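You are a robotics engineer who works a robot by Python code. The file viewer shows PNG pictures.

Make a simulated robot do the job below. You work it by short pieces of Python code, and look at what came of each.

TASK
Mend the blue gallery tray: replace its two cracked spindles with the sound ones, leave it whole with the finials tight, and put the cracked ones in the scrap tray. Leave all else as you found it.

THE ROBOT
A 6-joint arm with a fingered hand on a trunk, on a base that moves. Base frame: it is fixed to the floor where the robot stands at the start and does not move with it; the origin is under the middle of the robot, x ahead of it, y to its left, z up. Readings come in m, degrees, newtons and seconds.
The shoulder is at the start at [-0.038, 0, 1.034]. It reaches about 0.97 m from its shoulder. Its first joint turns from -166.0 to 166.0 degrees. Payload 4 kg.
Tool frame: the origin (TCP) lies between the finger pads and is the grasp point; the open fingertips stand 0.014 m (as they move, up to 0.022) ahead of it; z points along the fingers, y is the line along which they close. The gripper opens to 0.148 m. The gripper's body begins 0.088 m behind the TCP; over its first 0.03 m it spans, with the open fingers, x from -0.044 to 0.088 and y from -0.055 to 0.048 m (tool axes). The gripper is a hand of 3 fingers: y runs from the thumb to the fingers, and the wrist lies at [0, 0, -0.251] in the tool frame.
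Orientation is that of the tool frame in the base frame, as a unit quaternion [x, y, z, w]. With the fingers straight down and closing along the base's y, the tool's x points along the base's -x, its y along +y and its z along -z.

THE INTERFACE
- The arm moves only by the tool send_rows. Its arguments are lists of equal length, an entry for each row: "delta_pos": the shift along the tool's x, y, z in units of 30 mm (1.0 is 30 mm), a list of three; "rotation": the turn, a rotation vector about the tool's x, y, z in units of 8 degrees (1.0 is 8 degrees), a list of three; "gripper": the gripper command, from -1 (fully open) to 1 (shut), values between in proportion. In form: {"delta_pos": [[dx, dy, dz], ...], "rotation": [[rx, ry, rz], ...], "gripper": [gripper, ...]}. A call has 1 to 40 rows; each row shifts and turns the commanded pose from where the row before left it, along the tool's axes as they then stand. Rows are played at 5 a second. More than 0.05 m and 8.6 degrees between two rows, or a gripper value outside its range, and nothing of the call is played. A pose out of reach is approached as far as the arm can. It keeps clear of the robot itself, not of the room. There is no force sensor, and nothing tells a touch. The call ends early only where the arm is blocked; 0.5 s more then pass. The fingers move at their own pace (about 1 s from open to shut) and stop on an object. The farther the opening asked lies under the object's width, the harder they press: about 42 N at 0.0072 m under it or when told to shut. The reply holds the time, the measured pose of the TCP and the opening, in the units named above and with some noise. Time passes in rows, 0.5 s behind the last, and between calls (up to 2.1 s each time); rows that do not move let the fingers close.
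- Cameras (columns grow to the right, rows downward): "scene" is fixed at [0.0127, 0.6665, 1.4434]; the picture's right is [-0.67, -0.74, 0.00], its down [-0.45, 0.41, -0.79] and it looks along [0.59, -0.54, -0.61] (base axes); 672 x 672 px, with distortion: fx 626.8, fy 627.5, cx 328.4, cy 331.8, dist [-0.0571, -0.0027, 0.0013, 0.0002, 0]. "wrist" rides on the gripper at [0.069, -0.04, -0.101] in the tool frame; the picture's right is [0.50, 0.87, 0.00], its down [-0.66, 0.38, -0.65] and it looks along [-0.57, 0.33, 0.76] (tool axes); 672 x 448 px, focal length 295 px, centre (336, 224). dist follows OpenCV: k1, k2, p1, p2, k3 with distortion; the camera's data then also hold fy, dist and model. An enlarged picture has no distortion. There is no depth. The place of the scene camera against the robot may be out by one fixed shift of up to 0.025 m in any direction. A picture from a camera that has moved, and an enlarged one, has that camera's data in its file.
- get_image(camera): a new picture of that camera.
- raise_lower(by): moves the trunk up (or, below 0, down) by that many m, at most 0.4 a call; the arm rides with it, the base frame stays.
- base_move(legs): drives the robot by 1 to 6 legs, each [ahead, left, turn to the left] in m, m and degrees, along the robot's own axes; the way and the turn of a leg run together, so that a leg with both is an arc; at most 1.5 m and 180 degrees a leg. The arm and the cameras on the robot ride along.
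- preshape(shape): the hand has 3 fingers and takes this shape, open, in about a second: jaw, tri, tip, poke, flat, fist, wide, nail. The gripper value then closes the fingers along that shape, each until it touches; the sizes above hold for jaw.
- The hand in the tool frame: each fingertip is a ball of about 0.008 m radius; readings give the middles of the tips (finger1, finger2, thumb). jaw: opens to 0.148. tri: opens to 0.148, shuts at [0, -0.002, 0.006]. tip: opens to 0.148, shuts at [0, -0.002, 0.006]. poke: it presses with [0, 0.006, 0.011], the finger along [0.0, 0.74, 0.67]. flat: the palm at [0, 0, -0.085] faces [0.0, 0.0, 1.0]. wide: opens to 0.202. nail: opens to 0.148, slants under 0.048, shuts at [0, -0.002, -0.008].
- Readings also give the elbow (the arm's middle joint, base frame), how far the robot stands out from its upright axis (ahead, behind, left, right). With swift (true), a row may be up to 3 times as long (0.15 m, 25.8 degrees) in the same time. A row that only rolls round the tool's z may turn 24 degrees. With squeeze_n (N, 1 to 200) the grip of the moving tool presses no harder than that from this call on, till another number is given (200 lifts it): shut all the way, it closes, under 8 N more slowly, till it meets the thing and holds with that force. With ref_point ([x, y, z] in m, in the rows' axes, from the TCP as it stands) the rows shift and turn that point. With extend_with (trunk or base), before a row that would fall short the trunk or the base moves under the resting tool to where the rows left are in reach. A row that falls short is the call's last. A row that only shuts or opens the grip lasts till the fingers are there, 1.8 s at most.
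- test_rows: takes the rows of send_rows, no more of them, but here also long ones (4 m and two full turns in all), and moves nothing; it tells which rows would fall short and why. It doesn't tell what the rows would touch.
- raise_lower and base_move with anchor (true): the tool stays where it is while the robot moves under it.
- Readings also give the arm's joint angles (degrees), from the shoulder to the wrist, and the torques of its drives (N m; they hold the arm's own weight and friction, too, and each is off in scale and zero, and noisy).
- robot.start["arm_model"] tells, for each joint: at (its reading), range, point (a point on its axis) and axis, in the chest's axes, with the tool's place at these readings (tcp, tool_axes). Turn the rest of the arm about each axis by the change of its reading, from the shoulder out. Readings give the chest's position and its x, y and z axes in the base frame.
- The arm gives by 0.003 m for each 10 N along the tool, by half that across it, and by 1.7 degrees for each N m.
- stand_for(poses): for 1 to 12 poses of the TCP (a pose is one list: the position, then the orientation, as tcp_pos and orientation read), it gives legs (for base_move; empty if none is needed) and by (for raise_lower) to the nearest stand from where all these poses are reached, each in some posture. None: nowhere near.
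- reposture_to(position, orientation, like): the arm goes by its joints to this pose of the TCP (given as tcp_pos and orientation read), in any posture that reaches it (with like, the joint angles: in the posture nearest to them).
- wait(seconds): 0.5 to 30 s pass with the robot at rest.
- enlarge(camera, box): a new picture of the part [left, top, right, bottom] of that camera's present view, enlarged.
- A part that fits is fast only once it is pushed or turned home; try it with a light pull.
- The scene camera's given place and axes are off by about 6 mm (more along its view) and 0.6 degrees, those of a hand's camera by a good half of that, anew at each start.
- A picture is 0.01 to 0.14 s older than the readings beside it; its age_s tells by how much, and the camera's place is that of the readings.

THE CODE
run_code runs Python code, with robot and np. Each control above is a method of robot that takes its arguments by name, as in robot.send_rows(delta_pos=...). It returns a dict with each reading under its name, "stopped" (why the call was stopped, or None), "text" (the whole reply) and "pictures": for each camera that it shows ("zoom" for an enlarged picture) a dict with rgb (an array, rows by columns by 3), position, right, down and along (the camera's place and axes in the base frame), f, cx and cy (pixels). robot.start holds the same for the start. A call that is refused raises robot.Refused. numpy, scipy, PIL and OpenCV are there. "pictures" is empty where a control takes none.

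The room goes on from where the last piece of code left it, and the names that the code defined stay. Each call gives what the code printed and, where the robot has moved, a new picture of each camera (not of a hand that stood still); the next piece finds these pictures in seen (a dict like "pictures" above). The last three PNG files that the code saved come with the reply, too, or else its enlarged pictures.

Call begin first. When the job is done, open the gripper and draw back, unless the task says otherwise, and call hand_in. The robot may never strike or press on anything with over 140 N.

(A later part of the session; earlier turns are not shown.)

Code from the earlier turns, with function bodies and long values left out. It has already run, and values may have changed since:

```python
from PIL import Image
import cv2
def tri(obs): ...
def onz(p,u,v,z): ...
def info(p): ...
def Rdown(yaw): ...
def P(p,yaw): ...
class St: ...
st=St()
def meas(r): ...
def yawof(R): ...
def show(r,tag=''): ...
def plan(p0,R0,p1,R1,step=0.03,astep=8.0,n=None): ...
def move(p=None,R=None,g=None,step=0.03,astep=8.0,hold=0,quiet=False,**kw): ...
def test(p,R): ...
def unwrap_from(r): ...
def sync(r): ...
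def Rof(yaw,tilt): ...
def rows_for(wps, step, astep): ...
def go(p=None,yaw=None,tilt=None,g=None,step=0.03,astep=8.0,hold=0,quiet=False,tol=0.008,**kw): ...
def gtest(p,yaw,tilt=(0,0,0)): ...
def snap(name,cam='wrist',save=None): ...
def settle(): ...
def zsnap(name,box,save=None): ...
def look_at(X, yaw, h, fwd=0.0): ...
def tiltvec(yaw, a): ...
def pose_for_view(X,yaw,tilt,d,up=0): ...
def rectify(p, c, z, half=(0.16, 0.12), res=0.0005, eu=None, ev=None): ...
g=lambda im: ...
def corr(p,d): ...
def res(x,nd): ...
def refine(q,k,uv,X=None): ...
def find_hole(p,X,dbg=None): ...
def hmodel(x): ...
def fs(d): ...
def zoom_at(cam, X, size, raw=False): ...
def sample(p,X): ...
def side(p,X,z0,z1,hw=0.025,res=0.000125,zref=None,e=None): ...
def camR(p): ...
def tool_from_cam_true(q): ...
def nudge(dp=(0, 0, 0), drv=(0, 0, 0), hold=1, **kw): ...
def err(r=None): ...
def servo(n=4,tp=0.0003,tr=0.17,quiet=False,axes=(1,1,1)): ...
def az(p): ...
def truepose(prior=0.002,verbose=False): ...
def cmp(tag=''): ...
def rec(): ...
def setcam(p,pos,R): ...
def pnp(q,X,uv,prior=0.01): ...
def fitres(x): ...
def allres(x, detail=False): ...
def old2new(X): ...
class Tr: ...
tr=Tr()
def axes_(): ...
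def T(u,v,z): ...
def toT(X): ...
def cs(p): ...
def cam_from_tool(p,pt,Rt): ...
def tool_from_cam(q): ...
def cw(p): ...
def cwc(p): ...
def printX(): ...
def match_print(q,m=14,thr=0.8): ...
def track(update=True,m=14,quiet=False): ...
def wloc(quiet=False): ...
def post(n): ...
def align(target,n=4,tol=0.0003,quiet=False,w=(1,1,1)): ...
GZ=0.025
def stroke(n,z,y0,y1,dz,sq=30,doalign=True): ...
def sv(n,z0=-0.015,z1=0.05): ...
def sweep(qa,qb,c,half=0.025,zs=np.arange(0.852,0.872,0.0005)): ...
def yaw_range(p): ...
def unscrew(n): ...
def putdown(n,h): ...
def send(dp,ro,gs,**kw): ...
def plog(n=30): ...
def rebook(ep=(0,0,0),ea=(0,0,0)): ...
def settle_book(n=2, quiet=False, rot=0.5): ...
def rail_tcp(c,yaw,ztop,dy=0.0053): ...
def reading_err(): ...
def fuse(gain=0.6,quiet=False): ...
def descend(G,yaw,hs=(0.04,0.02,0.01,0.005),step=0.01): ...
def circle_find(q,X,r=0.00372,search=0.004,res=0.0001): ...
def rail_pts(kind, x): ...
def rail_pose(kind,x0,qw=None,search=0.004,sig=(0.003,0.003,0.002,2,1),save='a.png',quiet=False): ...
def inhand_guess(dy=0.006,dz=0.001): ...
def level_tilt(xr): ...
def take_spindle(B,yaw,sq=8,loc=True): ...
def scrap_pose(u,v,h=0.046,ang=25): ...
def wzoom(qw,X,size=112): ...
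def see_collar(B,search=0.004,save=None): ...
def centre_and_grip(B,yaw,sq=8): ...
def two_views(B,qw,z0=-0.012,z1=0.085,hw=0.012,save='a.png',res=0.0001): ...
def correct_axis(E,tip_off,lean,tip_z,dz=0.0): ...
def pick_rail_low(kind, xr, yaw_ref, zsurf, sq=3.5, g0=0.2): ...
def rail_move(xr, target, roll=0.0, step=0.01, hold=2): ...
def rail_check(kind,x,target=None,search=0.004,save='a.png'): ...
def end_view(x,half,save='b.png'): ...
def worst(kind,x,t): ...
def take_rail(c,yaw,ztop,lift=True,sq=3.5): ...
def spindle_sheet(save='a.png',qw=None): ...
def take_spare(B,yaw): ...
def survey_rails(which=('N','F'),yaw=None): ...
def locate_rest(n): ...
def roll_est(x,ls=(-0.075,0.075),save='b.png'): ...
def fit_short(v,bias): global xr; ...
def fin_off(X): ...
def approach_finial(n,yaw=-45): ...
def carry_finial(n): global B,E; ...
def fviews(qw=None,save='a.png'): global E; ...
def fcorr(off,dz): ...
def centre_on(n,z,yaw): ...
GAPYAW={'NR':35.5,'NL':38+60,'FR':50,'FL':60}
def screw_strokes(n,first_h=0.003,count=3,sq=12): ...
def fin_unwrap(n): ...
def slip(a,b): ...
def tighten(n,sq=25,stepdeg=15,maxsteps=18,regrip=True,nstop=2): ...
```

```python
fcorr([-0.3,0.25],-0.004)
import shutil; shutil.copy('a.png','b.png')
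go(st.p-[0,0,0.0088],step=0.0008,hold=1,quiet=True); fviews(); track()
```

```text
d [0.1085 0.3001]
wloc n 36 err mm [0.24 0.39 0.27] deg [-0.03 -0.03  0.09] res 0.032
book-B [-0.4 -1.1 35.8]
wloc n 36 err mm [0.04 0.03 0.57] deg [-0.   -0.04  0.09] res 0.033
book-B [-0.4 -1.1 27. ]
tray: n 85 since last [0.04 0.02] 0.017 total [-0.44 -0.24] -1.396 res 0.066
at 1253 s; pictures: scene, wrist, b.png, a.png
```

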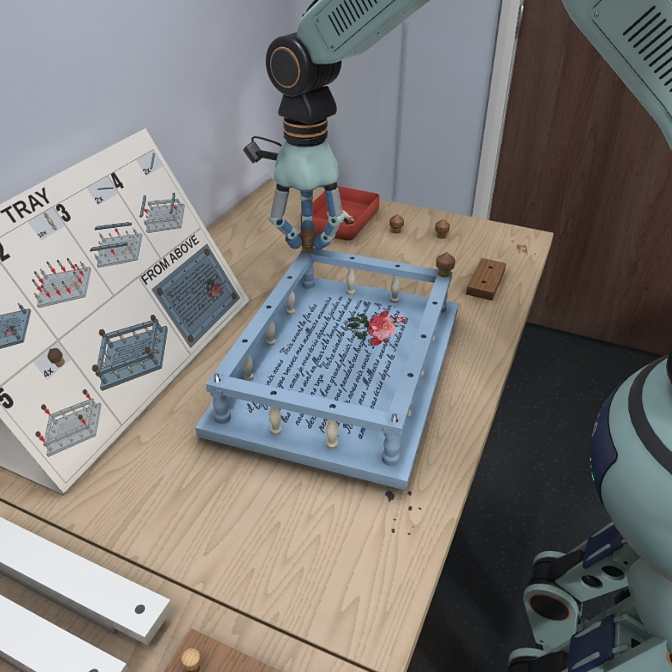

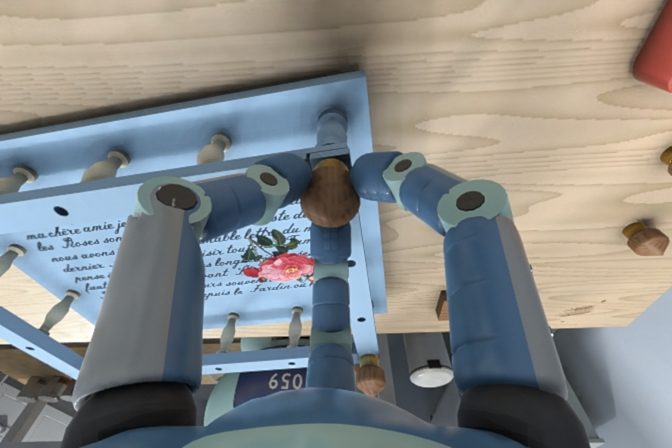

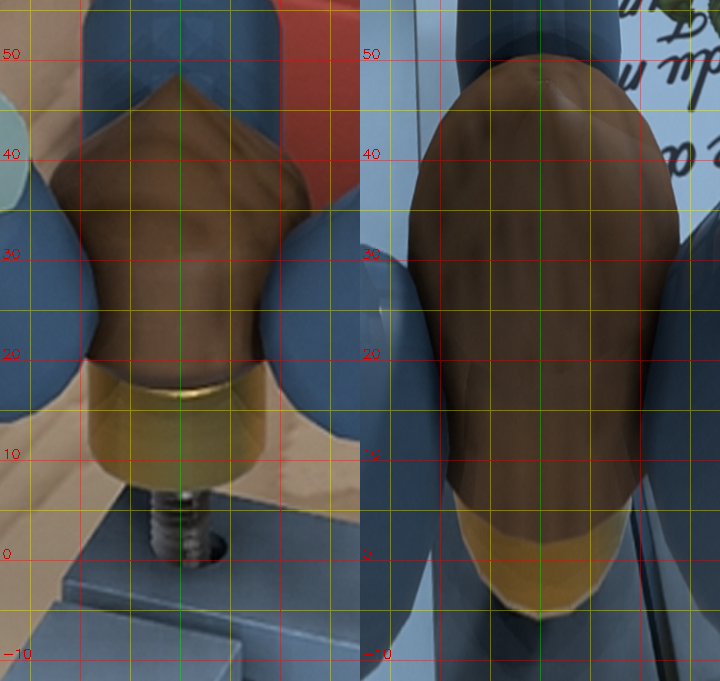

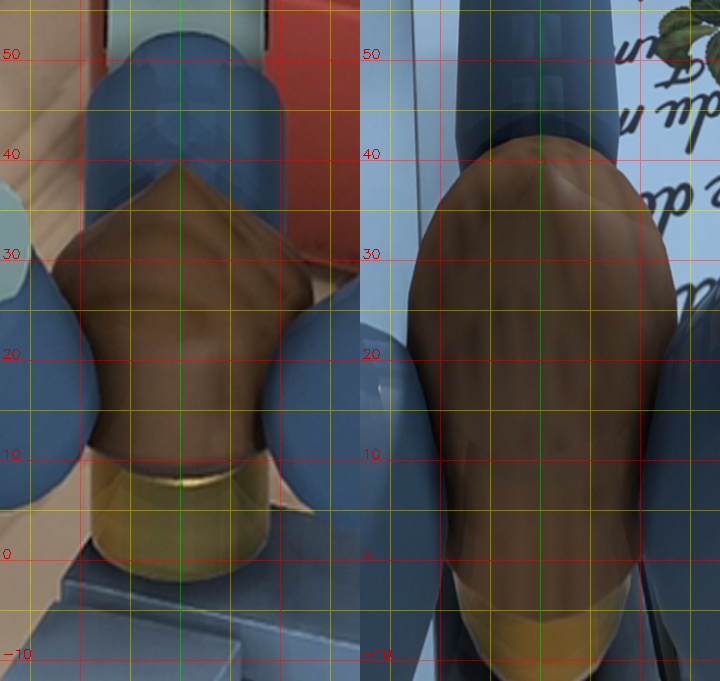

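```python
h=screw_strokes('FR',count=4)
```

```text
0 turned 47 open 0.0231 tq 0.04 tray: n 85 since last [ 0.01 -0.02] 0.002 total [-0.43 -0.26] -1.395 res 0.069
1 turned 310 open 0.0225 tq 0.06 tray: n 86 since last [ 0.43 -0.6 ] -0.085 total [-0.01 -0.86] -1.48 res 0.121
2 turned 310 open 0.0234 tq 0.03 tray: n 86 since last [ 0.03 -0.02] -0.031 total [ 0.02 -0.88] -1.51 res 0.071
3 turned 310 open 0.0237 tq 0.06 tray: n 85 since last [-0.02 -0.04] -0.021 total [-0.   -0.92] -1.531 res 0.068
at 1328 s; pictures: scene, wrist, a.png
```

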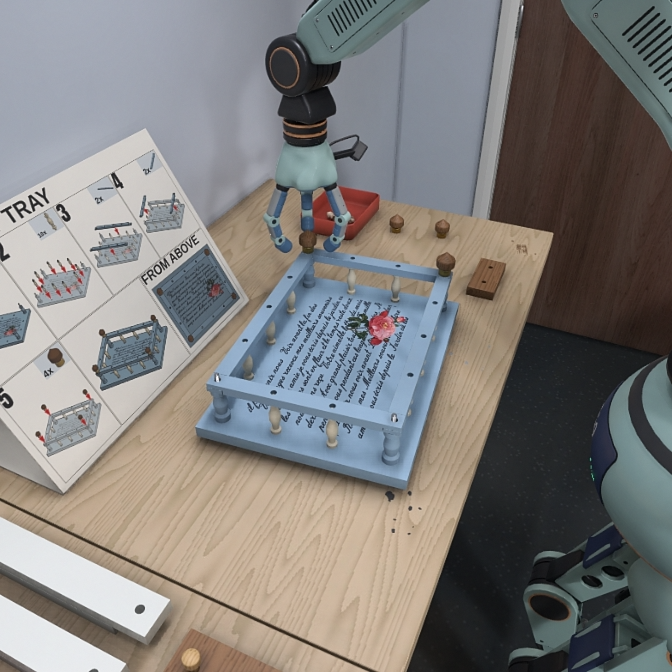

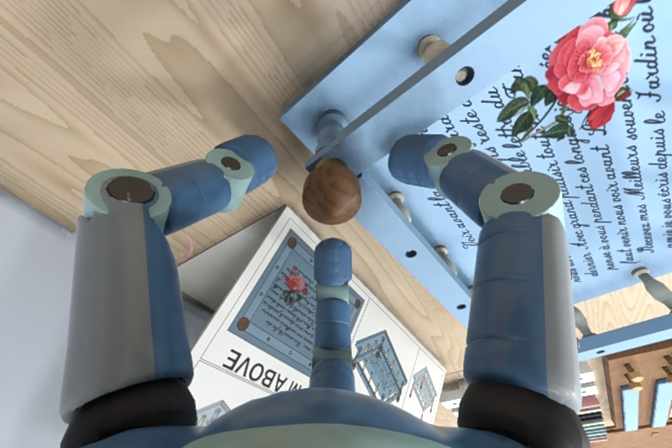

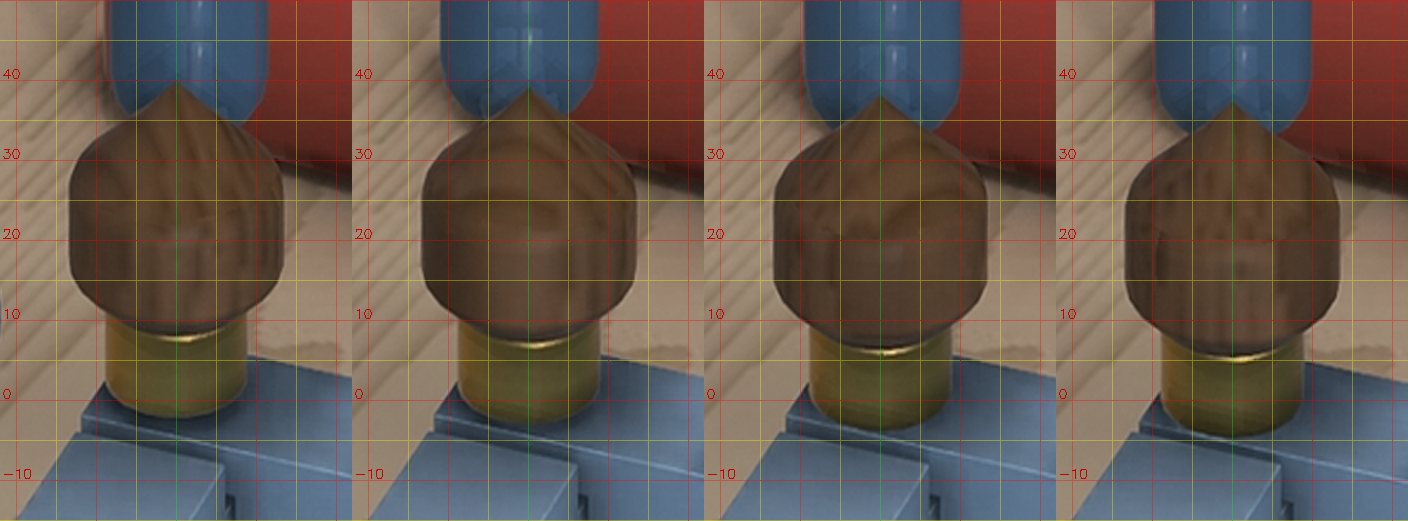

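```python
def tighten(n,sq=25,stepdeg=12,maxsteps=25,tq=0.35):
    y0,y1=yaw_range(post(n))
    centre_on(n,GZ,GAPYAW[n]); go(yaw=y1,quiet=True)
    go(g=1,hold=1,squeeze_n=sq,quiet=True); track(quiet=True)
    u0,pic=fin_unwrap(n); pics=[pic]; a0=tr.a; tqs=[0,0]
    for i in range(maxsteps):
        if st.yaw-stepdeg<y0: print('out of stroke'); break
        r=go(st.p-[0,0,0.00004],yaw=st.yaw-stepdeg,astep=4,quiet=True); u1,pic=fin_unwrap(n); s,c=slip(u0,u1); u0=u1; pics.append(pic)
        ap=tr.a; track(quiet=True); e,a=err(); tqs.append(r['joint torques'][-1])
        print(i,'yaw',round(st.yaw),'slip',s,round(c,2),'tq',tqs[-1],'lag %.2f'%a[2],'tray %.2f'%(tr.a-a0),'open',r['opening'])
        if np.mean(tqs[-2:])>=tq or (tqs[-1]>0.25 and (abs(s)>6 or tr.a-ap<-0.6)) or tr.a-a0<-2.5: break
    go(g=0.25,hold=1,quiet=True); go(st.p+[0,0,0.06],step=0.01,quiet=True); go(yaw=GAPYAW[n],quiet=True); track(m=26); track(quiet=True)
    Image.fromarray(sv(n)).save('c.png')
tighten('FR')
```

```text
0 yaw 61 slip 0 0.88 tq 0.06 lag 0.14 tray 0.00 open 0.0233
1 yaw 49 slip -1 0.87 tq 0.11 lag -0.27 tray -0.06 open 0.0233
2 yaw 37 slip 1 0.76 tq 0.05 lag 0.26 tray -0.08 open 0.0233
3 yaw 25 slip -1 0.75 tq 0.02 lag -0.09 tray -0.04 open 0.0231
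4 yaw 13 slip 1 0.9 tq 0.07 lag -0.17 tray 0.05 open 0.023
5 yaw 1 slip -1 0.71 tq 0.1 lag 0.12 tray 0.04 open 0.0231
6 yaw -11 slip 0 0.8 tq 0.13 lag 0.18 tray 0.08 open 0.0231
7 yaw -23 slip 1 0.91 tq 0.13 lag 0.25 tray 0.08 open 0.0231
8 yaw -35 slip -1 0.94 tq 0.19 lag 0.29 tray 0.09 open 0.0231
9 yaw -47 slip 1 0.93 tq 0.19 lag 0.03 tray 0.10 open 0.0231
10 yaw -59 slip 1 0.85 tq 0.16 lag 0.08 tray 0.21 open 0.0231
11 yaw -71 slip -2 0.78 tq 0.19 lag 0.28 tray 0.22 open 0.0231
12 yaw -83 slip -1 0.7 tq 0.27 lag 0.29 tray 0.22 open 0.0233
13 yaw -95 slip 2 0.57 tq 0.37 lag 0.53 tray 0.22 open 0.0233
14 yaw -107 slip 1 0.67 tq 0.39 lag 0.64 tray 0.21 open 0.0233
tray: n 86 since last [0. 0.] 0.0 total [ 0.52 -0.26] -1.322 res 0.07
at 1355 s; pictures: scene, wrist, c.png
```

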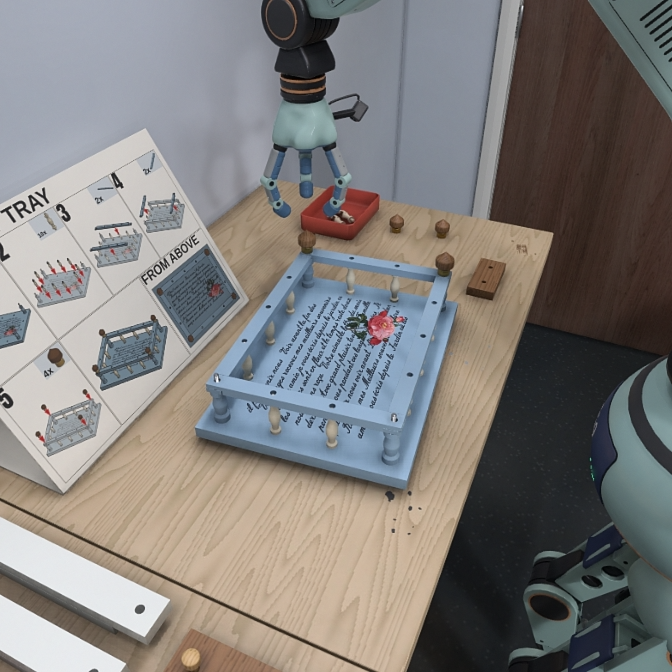

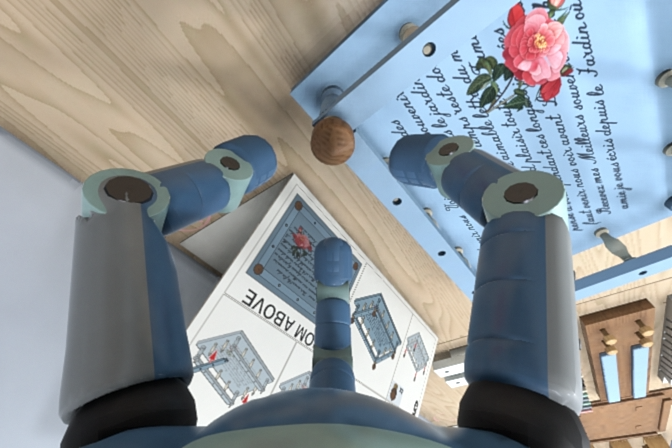

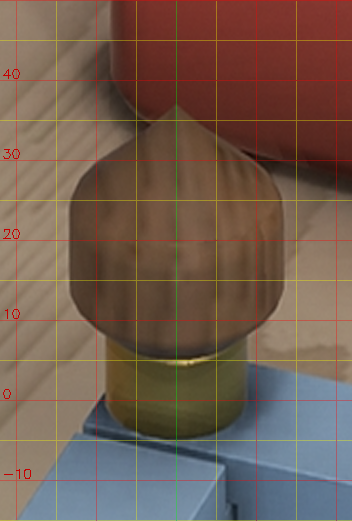

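```python
go([st.p[0],st.p[1],1.03],quiet=True)
approach_finial('NL'); shutil.copy('a.png','b.png')
carry_finial('NL')
```

```text
fuse [ 0.4 -0.7 -0.6] [0.15 0.11 0.04]
  fuse [0.1 0.3 1.1] [0.14 0.11 0.07]
  fuse [-0.4 -1.2  0.4] [0.15 0.09 0.04]
  fuse [0.9 0.6 0.2] [0.12 0.06 0.11]
  fuse [ 0.9 -0.2 -0.2] [0.07 0.01 0.03]
 t 1363.9 p [ 0.6429 -0.1991  0.8765] err_mm [0.7 2.3 1.3] rerr [0.19 0.17 0.08] yaw -44.9 open 0.0484 q [44.3, 51.4, 0.0, 79.3, 5.1, 45.8, -69.2] stop None
0.0229 [[0.0162, 0.009, 0.0064], [-0.0148, 0.009, 0.0063], [0.0005, -0.0186, 0.0063]]
tray: n 87 since last [-0.  0.] -0.0 total [ 0.52 -0.25] -1.323 res 0.067
wloc n 47 err mm [ 0.38  1.18 -1.18] deg [ 0.03 -0.09 -0.17] res 0.05
wloc n 40 err mm [-0.26  0.15 -0.11] deg [-0.06 -0.07 -0.19] res 0.037
wloc n 39 err mm [-0.15  0.   -0.14] deg [-0.22  0.17  0.18] res 0.056
book-B [-0.1  0.  38.9]
at 1377 s; pictures: scene, wrist, b.png, a.png
```

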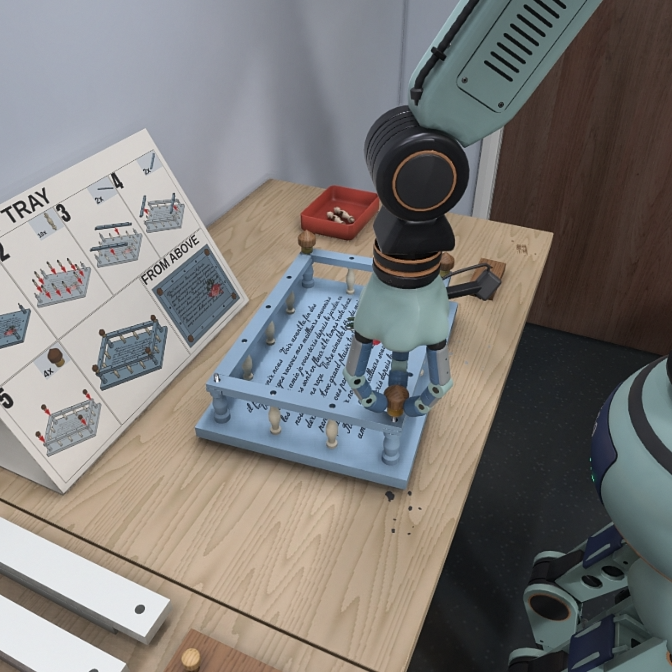

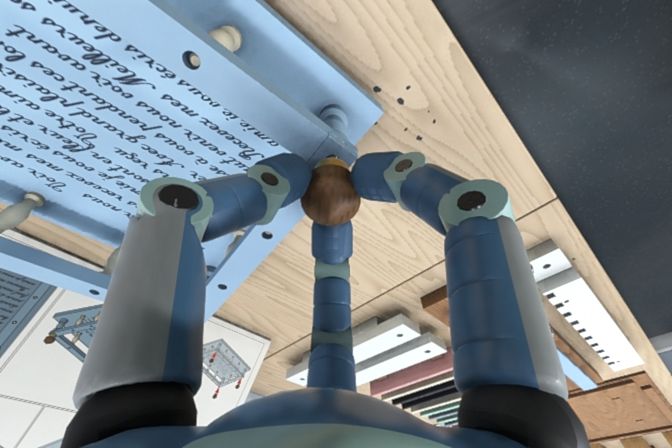

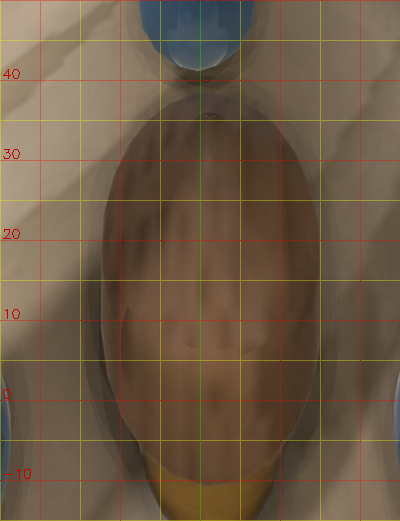

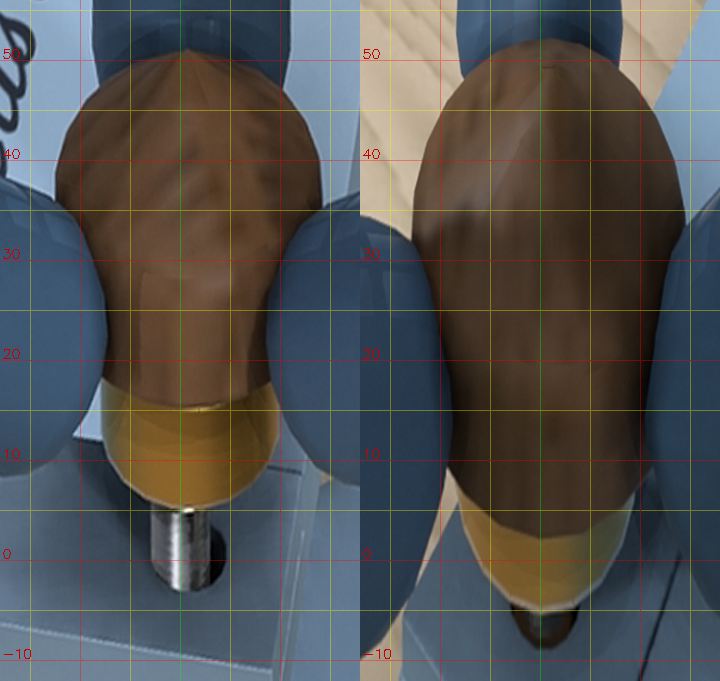

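```python
fcorr([1.0,0.6],-0.002)
```

```text
d [-0.0081 -1.5539]
wloc n 39 err mm [-0.35 -0.44 -0.07] deg [-0.03  0.01  0.07] res 0.035
book-B [-0.1  1.6 36.9]
at 1378 s; pictures: scene, wrist, a.png
```

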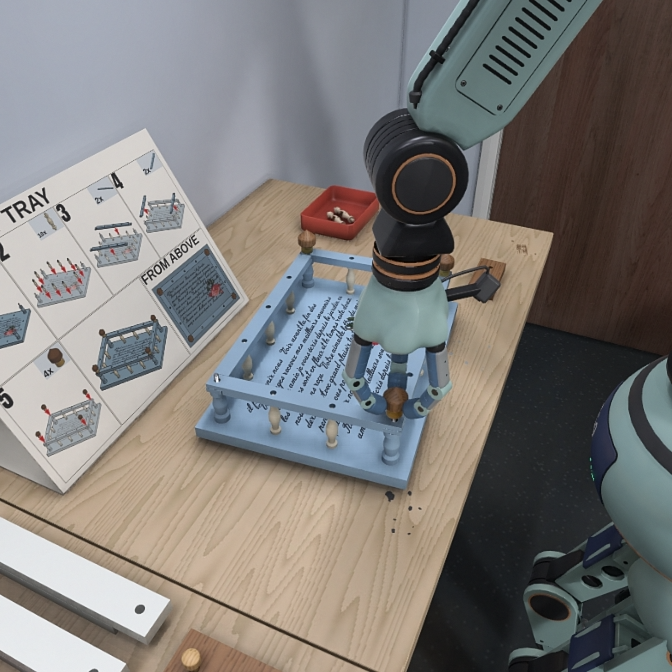

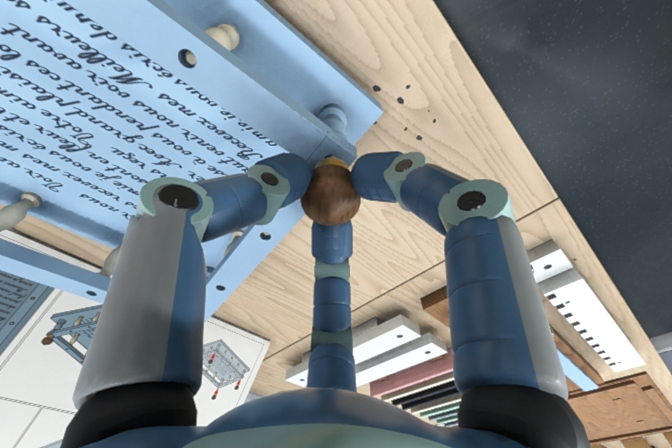

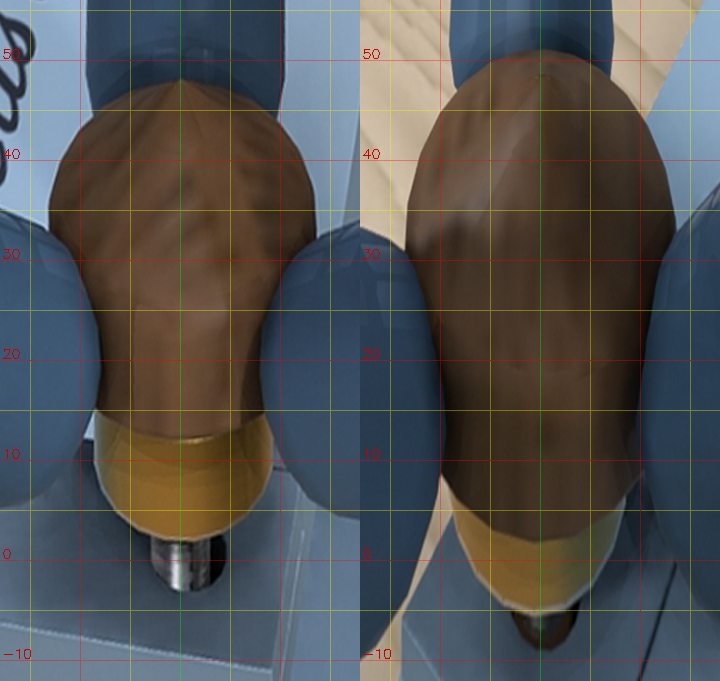

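```python
go(st.p-[0,0,0.0088],step=0.0008,hold=1,quiet=True); fviews(); track()
```

```text
wloc n 34 err mm [ 0.09 -0.5   0.34] deg [-0.07  0.02 -0.02] res 0.036
book-B [-0.1  1.6 28.1]
tray: n 56 since last [-0.08 -0.27] 0.143 total [ 0.44 -0.52] -1.18 res 0.129
at 1381 s; pictures: scene, wrist, a.png
```

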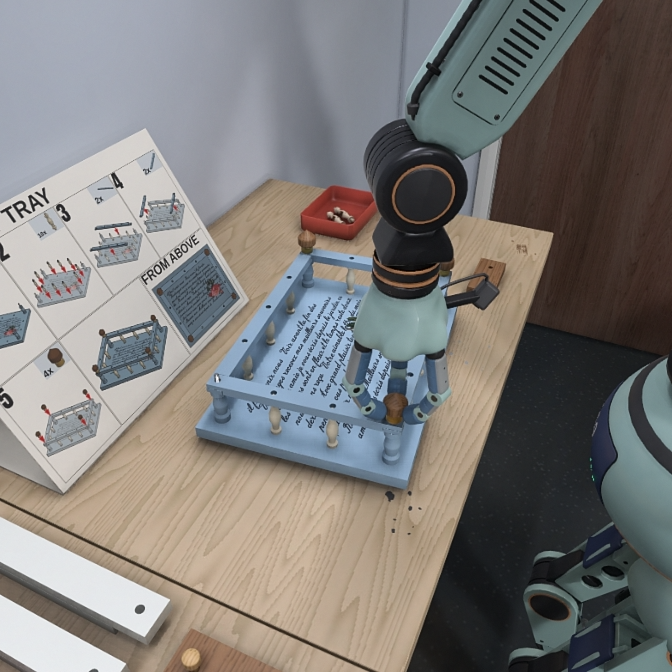

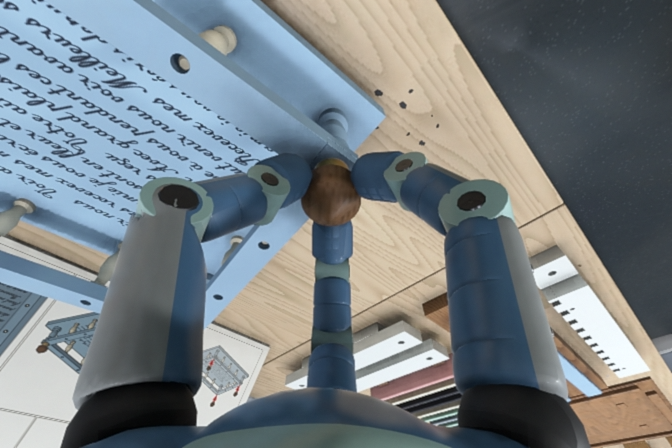

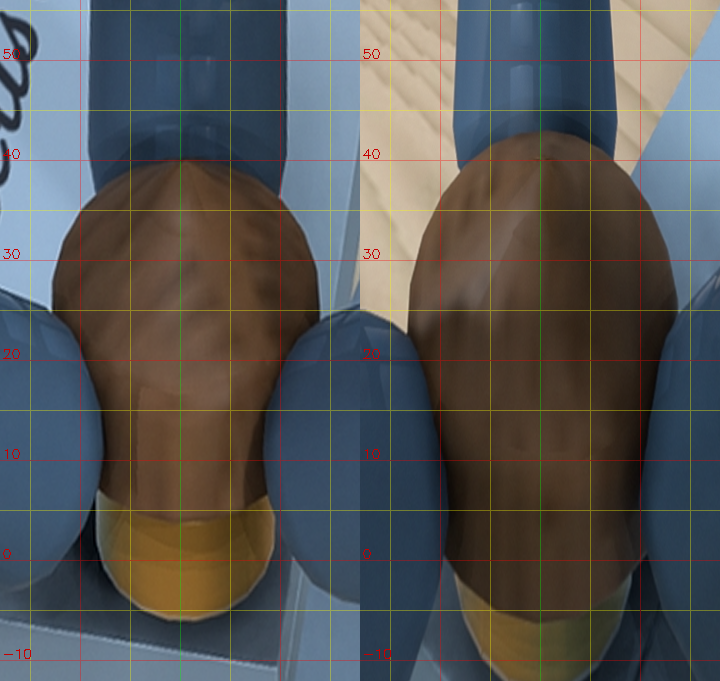

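```python
h=screw_strokes('NL',count=3)
tighten('NL',maxsteps=26)
```

```text
0 turned 237 open 0.0231 tq 0.07 tray: n 53 since last [-0.05  0.05] -0.044 total [ 0.39 -0.47] -1.224 res 0.079
1 turned 310 open 0.0256 tq 0.04 tray: n 56 since last [-0.08 -0.21] 0.063 total [ 0.31 -0.68] -1.16 res 0.074
2 turned 310 open 0.0241 tq 0.03 tray: n 58 since last [-0.12  0.27] -0.046 total [ 0.19 -0.4 ] -1.206 res 0.104
0 yaw 99 slip 1 0.92 tq -0.01 lag 0.29 tray -0.01 open 0.0248
1 yaw 87 slip -2 0.82 tq 0.06 lag 0.12 tray -0.01 open 0.0248
2 yaw 75 slip 1 0.9 tq 0.1 lag 0.26 tray -0.01 open 0.0248
3 yaw 63 slip 0 0.78 tq 0.08 lag -0.12 tray 0.00 open 0.0248
4 yaw 51 slip 1 0.71 tq 0.03 lag 0.23 tray -0.00 open 0.0248
5 yaw 39 slip -2 0.67 tq 0.02 lag 0.26 tray 0.00 open 0.0248
6 yaw 27 slip 1 0.68 tq 0.09 lag -0.07 tray 0.13 open 0.0248
7 yaw 15 slip -1 0.83 tq 0.07 lag 0.27 tray 0.08 open 0.0248
8 yaw 3 slip -2 0.41 tq 0.1 lag 0.31 tray 0.08 open 0.0248
9 yaw -9 slip 2 0.55 tq 0.08 lag 0.15 tray 0.08 open 0.0248
10 yaw -21 slip 1 0.81 tq 0.02 lag 0.24 tray 0.08 open 0.0248
11 yaw -33 slip -1 0.81 tq 0.02 lag 0.12 tray 0.07 open 0.0248
12 yaw -45 slip 2 0.79 tq 0.05 lag 0.23 tray 0.21 open 0.0248
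13 yaw -57 slip 0 0.88 tq 0.06 lag 0.18 tray 0.19 open 0.0248
14 yaw -69 slip 0 0.87 tq 0.05 lag 0.40 tray 0.18 open 0.0248
15 yaw -81 slip 1 0.66 tq 0.1 lag 0.29 tray 0.19 open 0.0248
16 yaw -93 slip 0 0.54 tq 0.09 lag 0.37 tray 0.18 open 0.0248
17 yaw -105 slip 1 0.56 tq 0.2 lag 0.42 tray 0.18 open 0.0247
18 yaw -117 slip 1 0.88 tq 0.2 lag 0.39 tray 0.18 open 0.0247
19 yaw -129 slip 0 0.92 tq 0.25 lag 0.18 tray 0.17 open 0.0248
20 yaw -141 slip 1 0.63 tq 0.26 lag 0.26 tray 0.21 open 0.0248
21 yaw -153 slip 2 0.48 tq 0.26 lag 0.52 tray 0.00 open 0.0253
22 yaw -165 slip -1 0.68 tq 0.33 lag 0.51 tray -0.03 open 0.0253
23 yaw -177 slip 3 0.83 tq 0.37 lag 0.65 tray -0.17 open 0.0253
tray: n 59 since last [-0.   -0.03] -0.009 total [ 0.2  -0.11] -1.423 res 0.078
at 1477 s; pictures: scene, wrist, a.png, c.png
```

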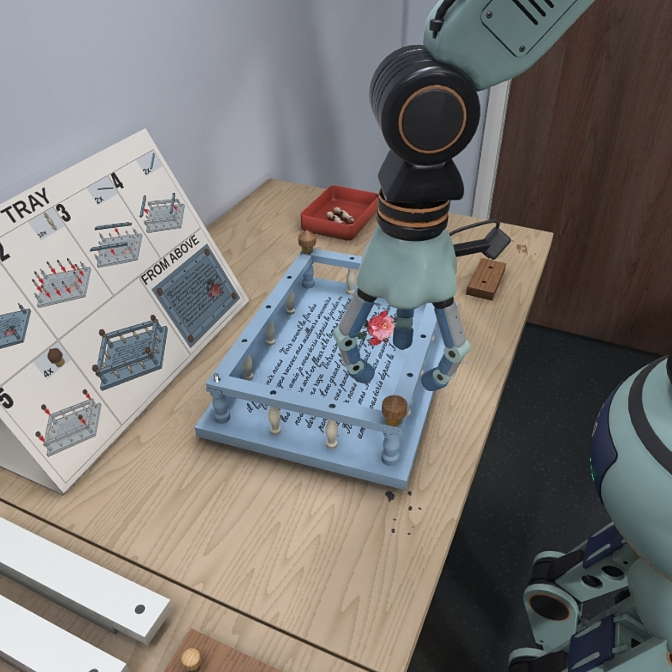

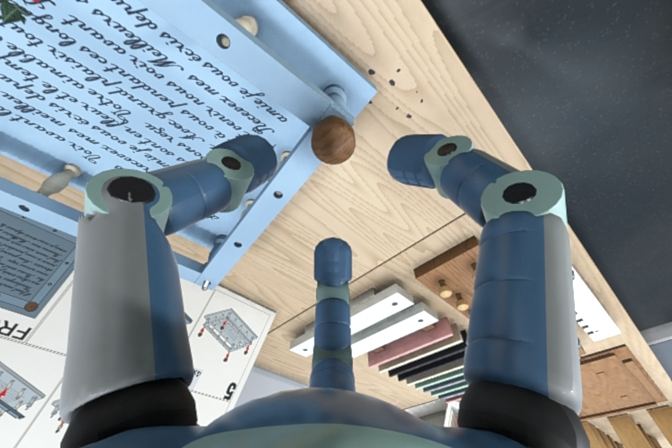

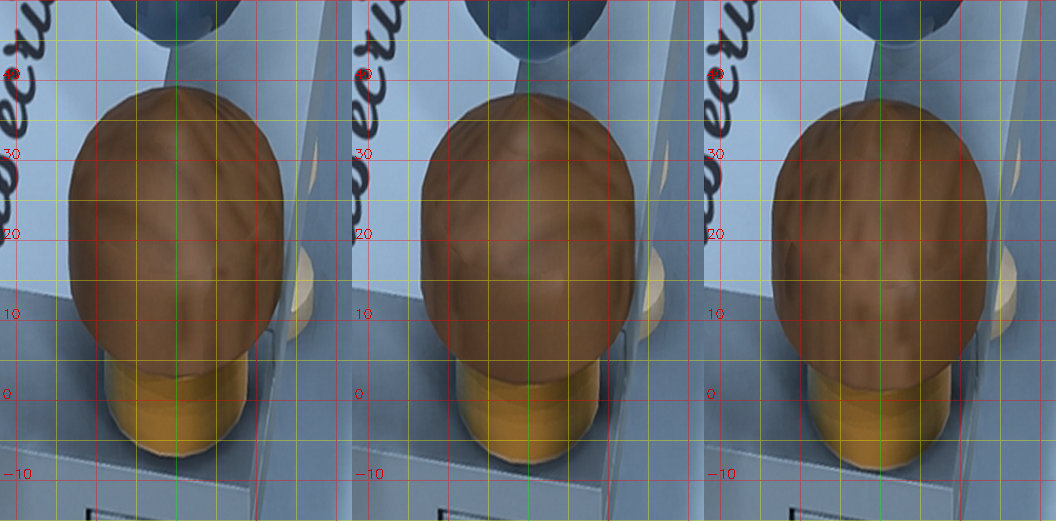

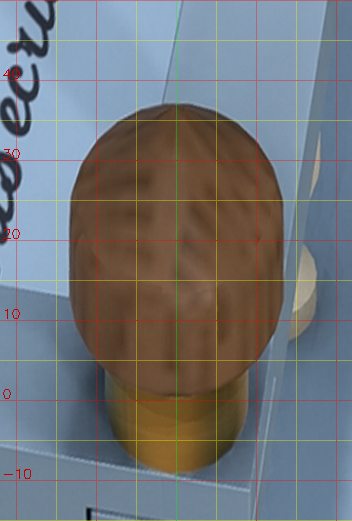

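```python
go([st.p[0],st.p[1],1.03],quiet=True)
approach_finial('FL'); shutil.copy('a.png','b.png')
carry_finial('FL')
```

```text
fuse [ 0.9  0.2 -0.2] [ 0.   -0.13  0.34]
  fuse [0.4 0.1 0.3] [ 0.03 -0.14 -0.08]
  fuse [-0.8  0.5  0.9] [ 0.09 -0.18 -0.12]
  fuse [ 0.1  1.2 -0.3] [ 0.07 -0.1  -0.09]
  fuse [0.3 0.3 0.6] [ 0.09 -0.09 -0.13]
 t 1487.5 p [ 0.7126 -0.1541  0.8759] err_mm [-0.6 -1.1  0.7] rerr [ 0.06 -0.15 -0.13] yaw -45.1 open 0.0475 q [38.3, 58.8, 0.0, 62.5, 4.0, 54.6, -61.7] stop None
0.0224 [[0.0165, 0.0103, 0.0052], [-0.0153, 0.009, 0.0066], [-0.0002, -0.0182, 0.0059]]
tray: n 87 since last [-0.   -0.02] -0.002 total [ 0.2  -0.12] -1.425 res 0.065
wloc n 49 err mm [-0.83  0.65 -0.06] deg [0.16 0.23 0.14] res 0.06
wloc n 43 err mm [ 0.09 -0.23  0.89] deg [0.14 0.21 0.18] res 0.042
wloc n 44 err mm [-0.01 -0.58  0.43] deg [-0.16 -0.11 -0.35] res 0.048
book-B [-0.  -0.6 39.4]
at 1501 s; pictures: scene, wrist, b.png, a.png
```

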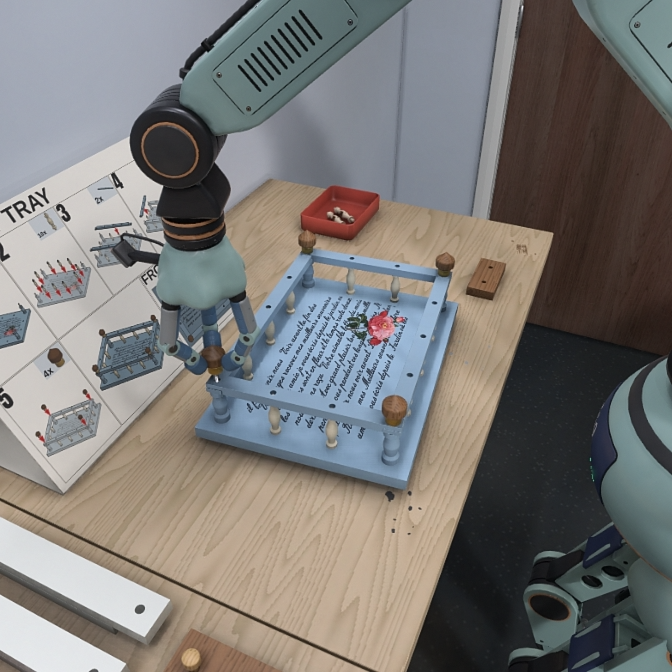

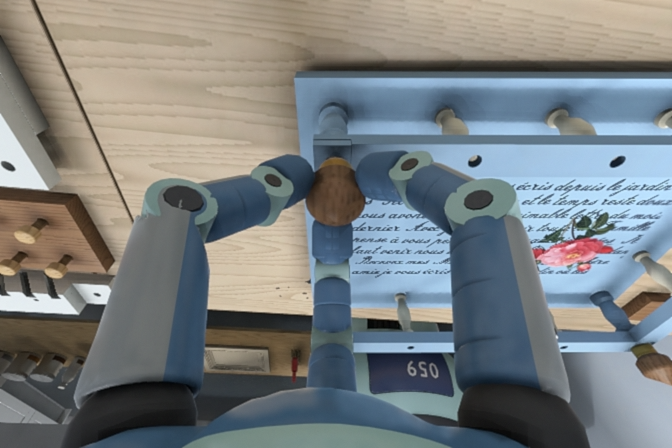

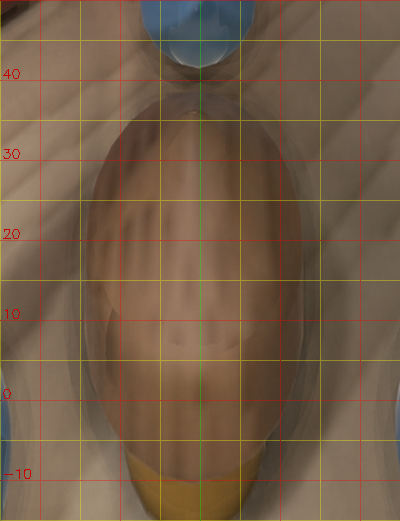

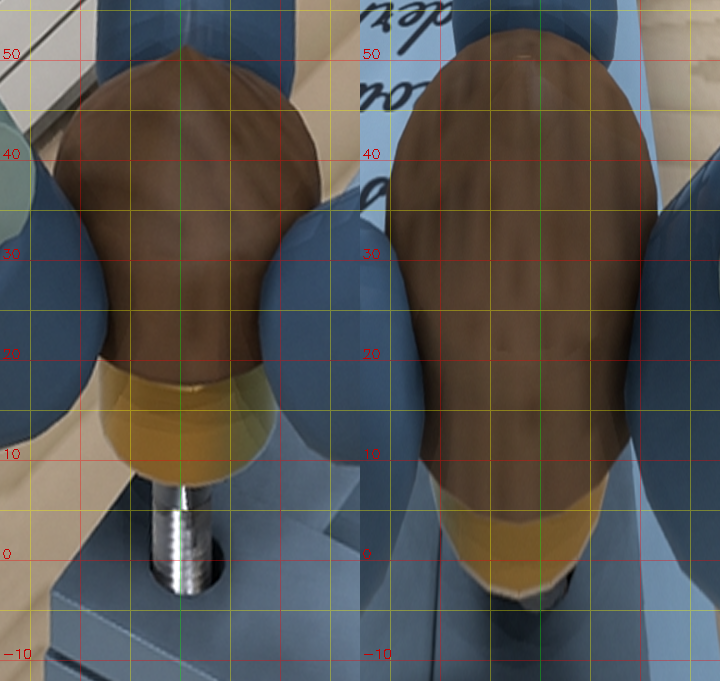

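```python
fcorr([0.55,-2.0],-0.0025)
```

```text
d [ 1.5216 -1.4515]
wloc n 43 err mm [-0.19 -0.21 -0.83] deg [-0.12 -0.15 -0.12] res 0.026
book-B [-1.5  0.9 36.9]
at 1502 s; pictures: scene, wrist, a.png
```

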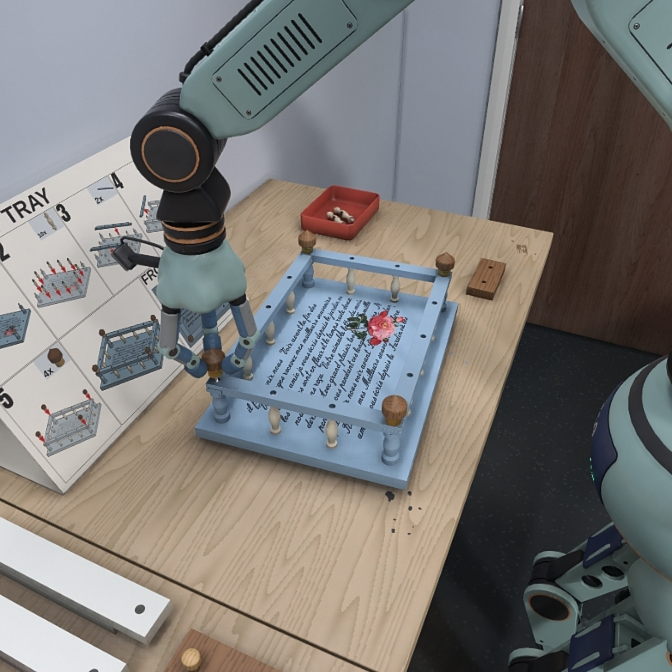

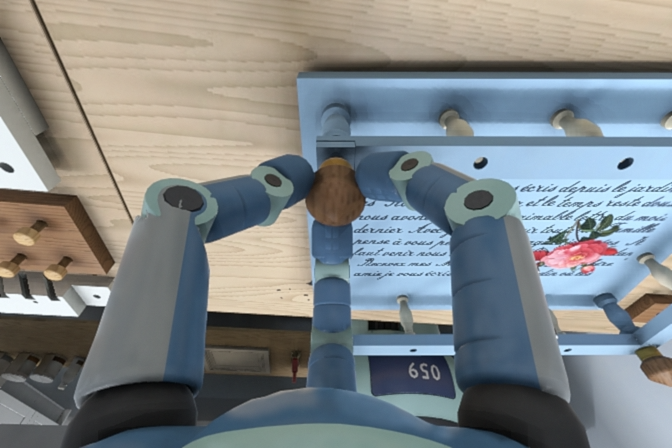

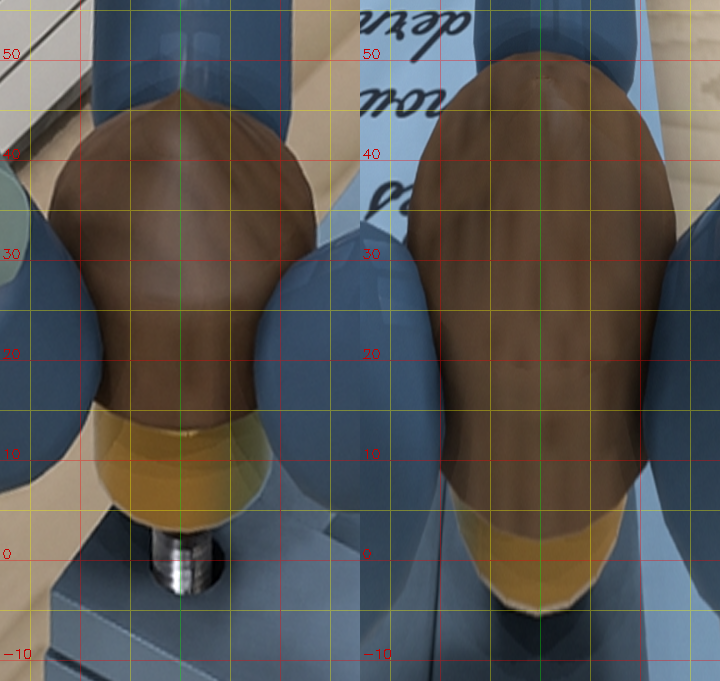

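```python
go(st.p-[0,0,0.0086],step=0.0008,hold=1,quiet=True); fviews(); track()
```

```text
wloc n 46 err mm [ 0.28 -0.29 -0.  ] deg [-0.1  -0.11 -0.16] res 0.04
book-B [-1.5  0.9 28.3]
tray: n 87 since last [0.   0.01] -0.004 total [ 0.2  -0.12] -1.429 res 0.063
at 1505 s; pictures: scene, wrist, a.png
```

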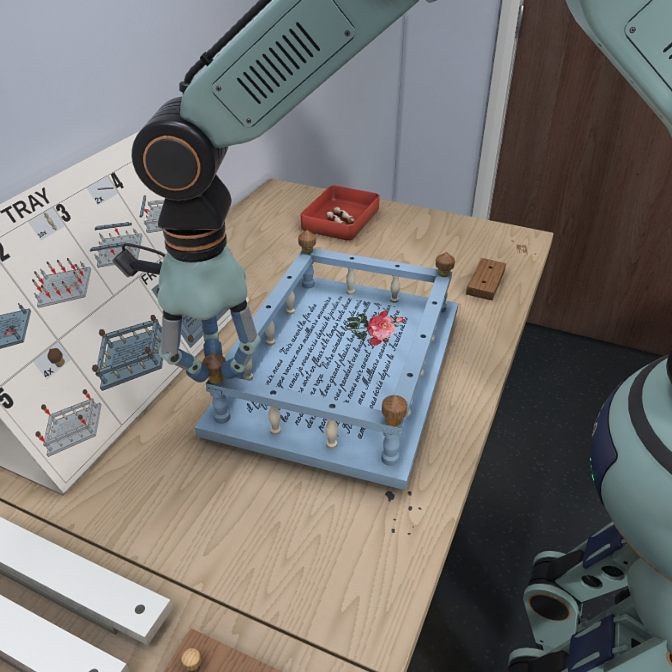

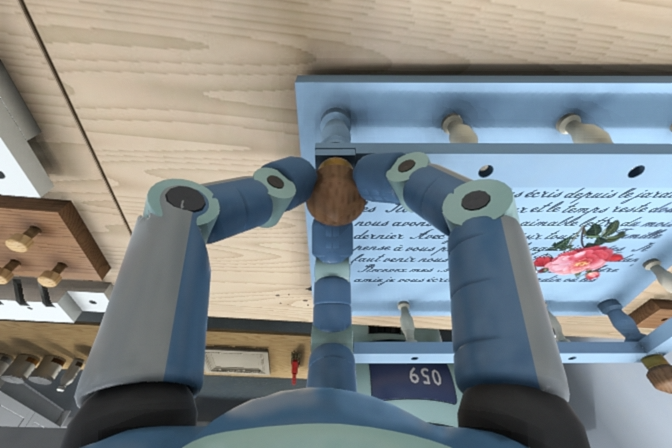

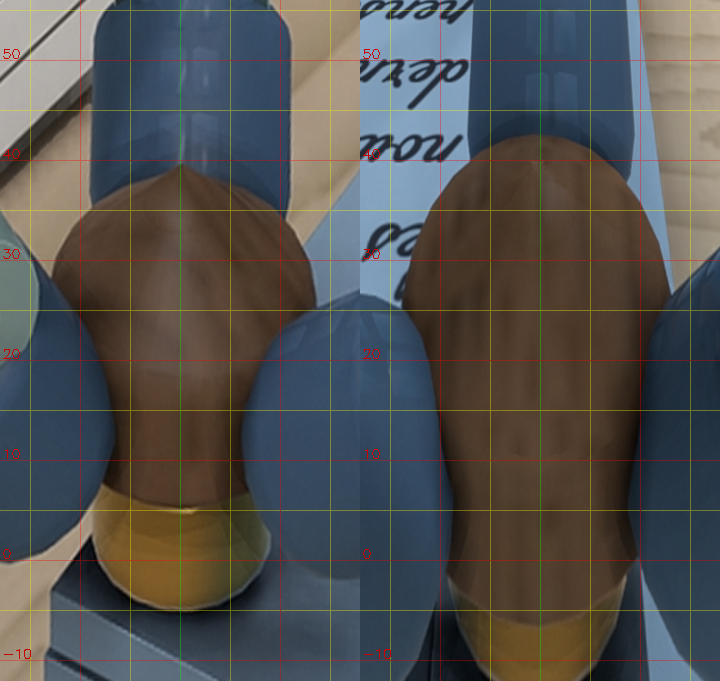

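```python
h=screw_strokes('FL',count=4)
tighten('FL',maxsteps=26)
```

```text
0 turned 26 open 0.0218 tq 0.04 tray: n 87 since last [-0. -0.] 0.001 total [ 0.2  -0.12] -1.428 res 0.063
1 turned 310 open 0.0213 tq 0.01 tray: n 87 since last [0.   0.01] -0.001 total [ 0.2  -0.11] -1.43 res 0.062
2 turned 310 open 0.0228 tq 0.02 tray: n 87 since last [-0.02  0.01] 0.009 total [ 0.18 -0.1 ] -1.42 res 0.058
3 turned 310 open 0.0234 tq 0.14 tray: n 87 since last [0.03 0.07] -0.033 total [ 0.21 -0.03] -1.453 res 0.069
0 yaw 92 slip 1 0.93 tq 0.04 lag 0.27 tray -0.03 open 0.0232
1 yaw 80 slip -1 0.9 tq 0.08 lag 0.03 tray -0.01 open 0.0232
2 yaw 68 slip 0 0.8 tq 0.11 lag -0.01 tray -0.16 open 0.0232
3 yaw 56 slip 1 0.74 tq 0.03 lag 0.15 tray -0.16 open 0.0232
4 yaw 44 slip 0 0.81 tq 0.12 lag 0.15 tray -0.16 open 0.0232
5 yaw 32 slip 0 0.92 tq 0.11 lag 0.00 tray -0.16 open 0.0232
6 yaw 20 slip 0 0.88 tq 0.12 lag -0.01 tray -0.02 open 0.0232
7 yaw 8 slip 0 0.87 tq 0.12 lag -0.01 tray -0.15 open 0.0232
8 yaw -4 slip 0 0.86 tq 0.09 lag 0.29 tray -0.12 open 0.0232
9 yaw -16 slip 0 0.73 tq 0.14 lag -0.03 tray -0.16 open 0.0232
10 yaw -28 slip 2 0.82 tq 0.12 lag 0.08 tray -0.11 open 0.0231
11 yaw -40 slip -1 0.83 tq 0.13 lag 0.07 tray -0.18 open 0.0233
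12 yaw -52 slip 1 0.86 tq 0.22 lag 0.51 tray -0.08 open 0.0233
13 yaw -64 slip 1 0.91 tq 0.26 lag 0.40 tray -0.06 open 0.0233
14 yaw -76 slip 1 0.87 tq 0.23 lag 0.38 tray -0.08 open 0.0233
15 yaw -88 slip 0 0.87 tq 0.31 lag 0.68 tray -0.03 open 0.0233
16 yaw -100 slip 1 0.91 tq 0.31 lag 0.35 tray -0.01 open 0.0233
17 yaw -112 slip 0 0.9 tq 0.44 lag 0.75 tray -0.08 open 0.0233
tray: n 86 since last [-0.14  0.16] 0.045 total [-0.41  0.  ] -1.486 res 0.084
at 1613 s; pictures: scene, wrist, a.png, c.png
```

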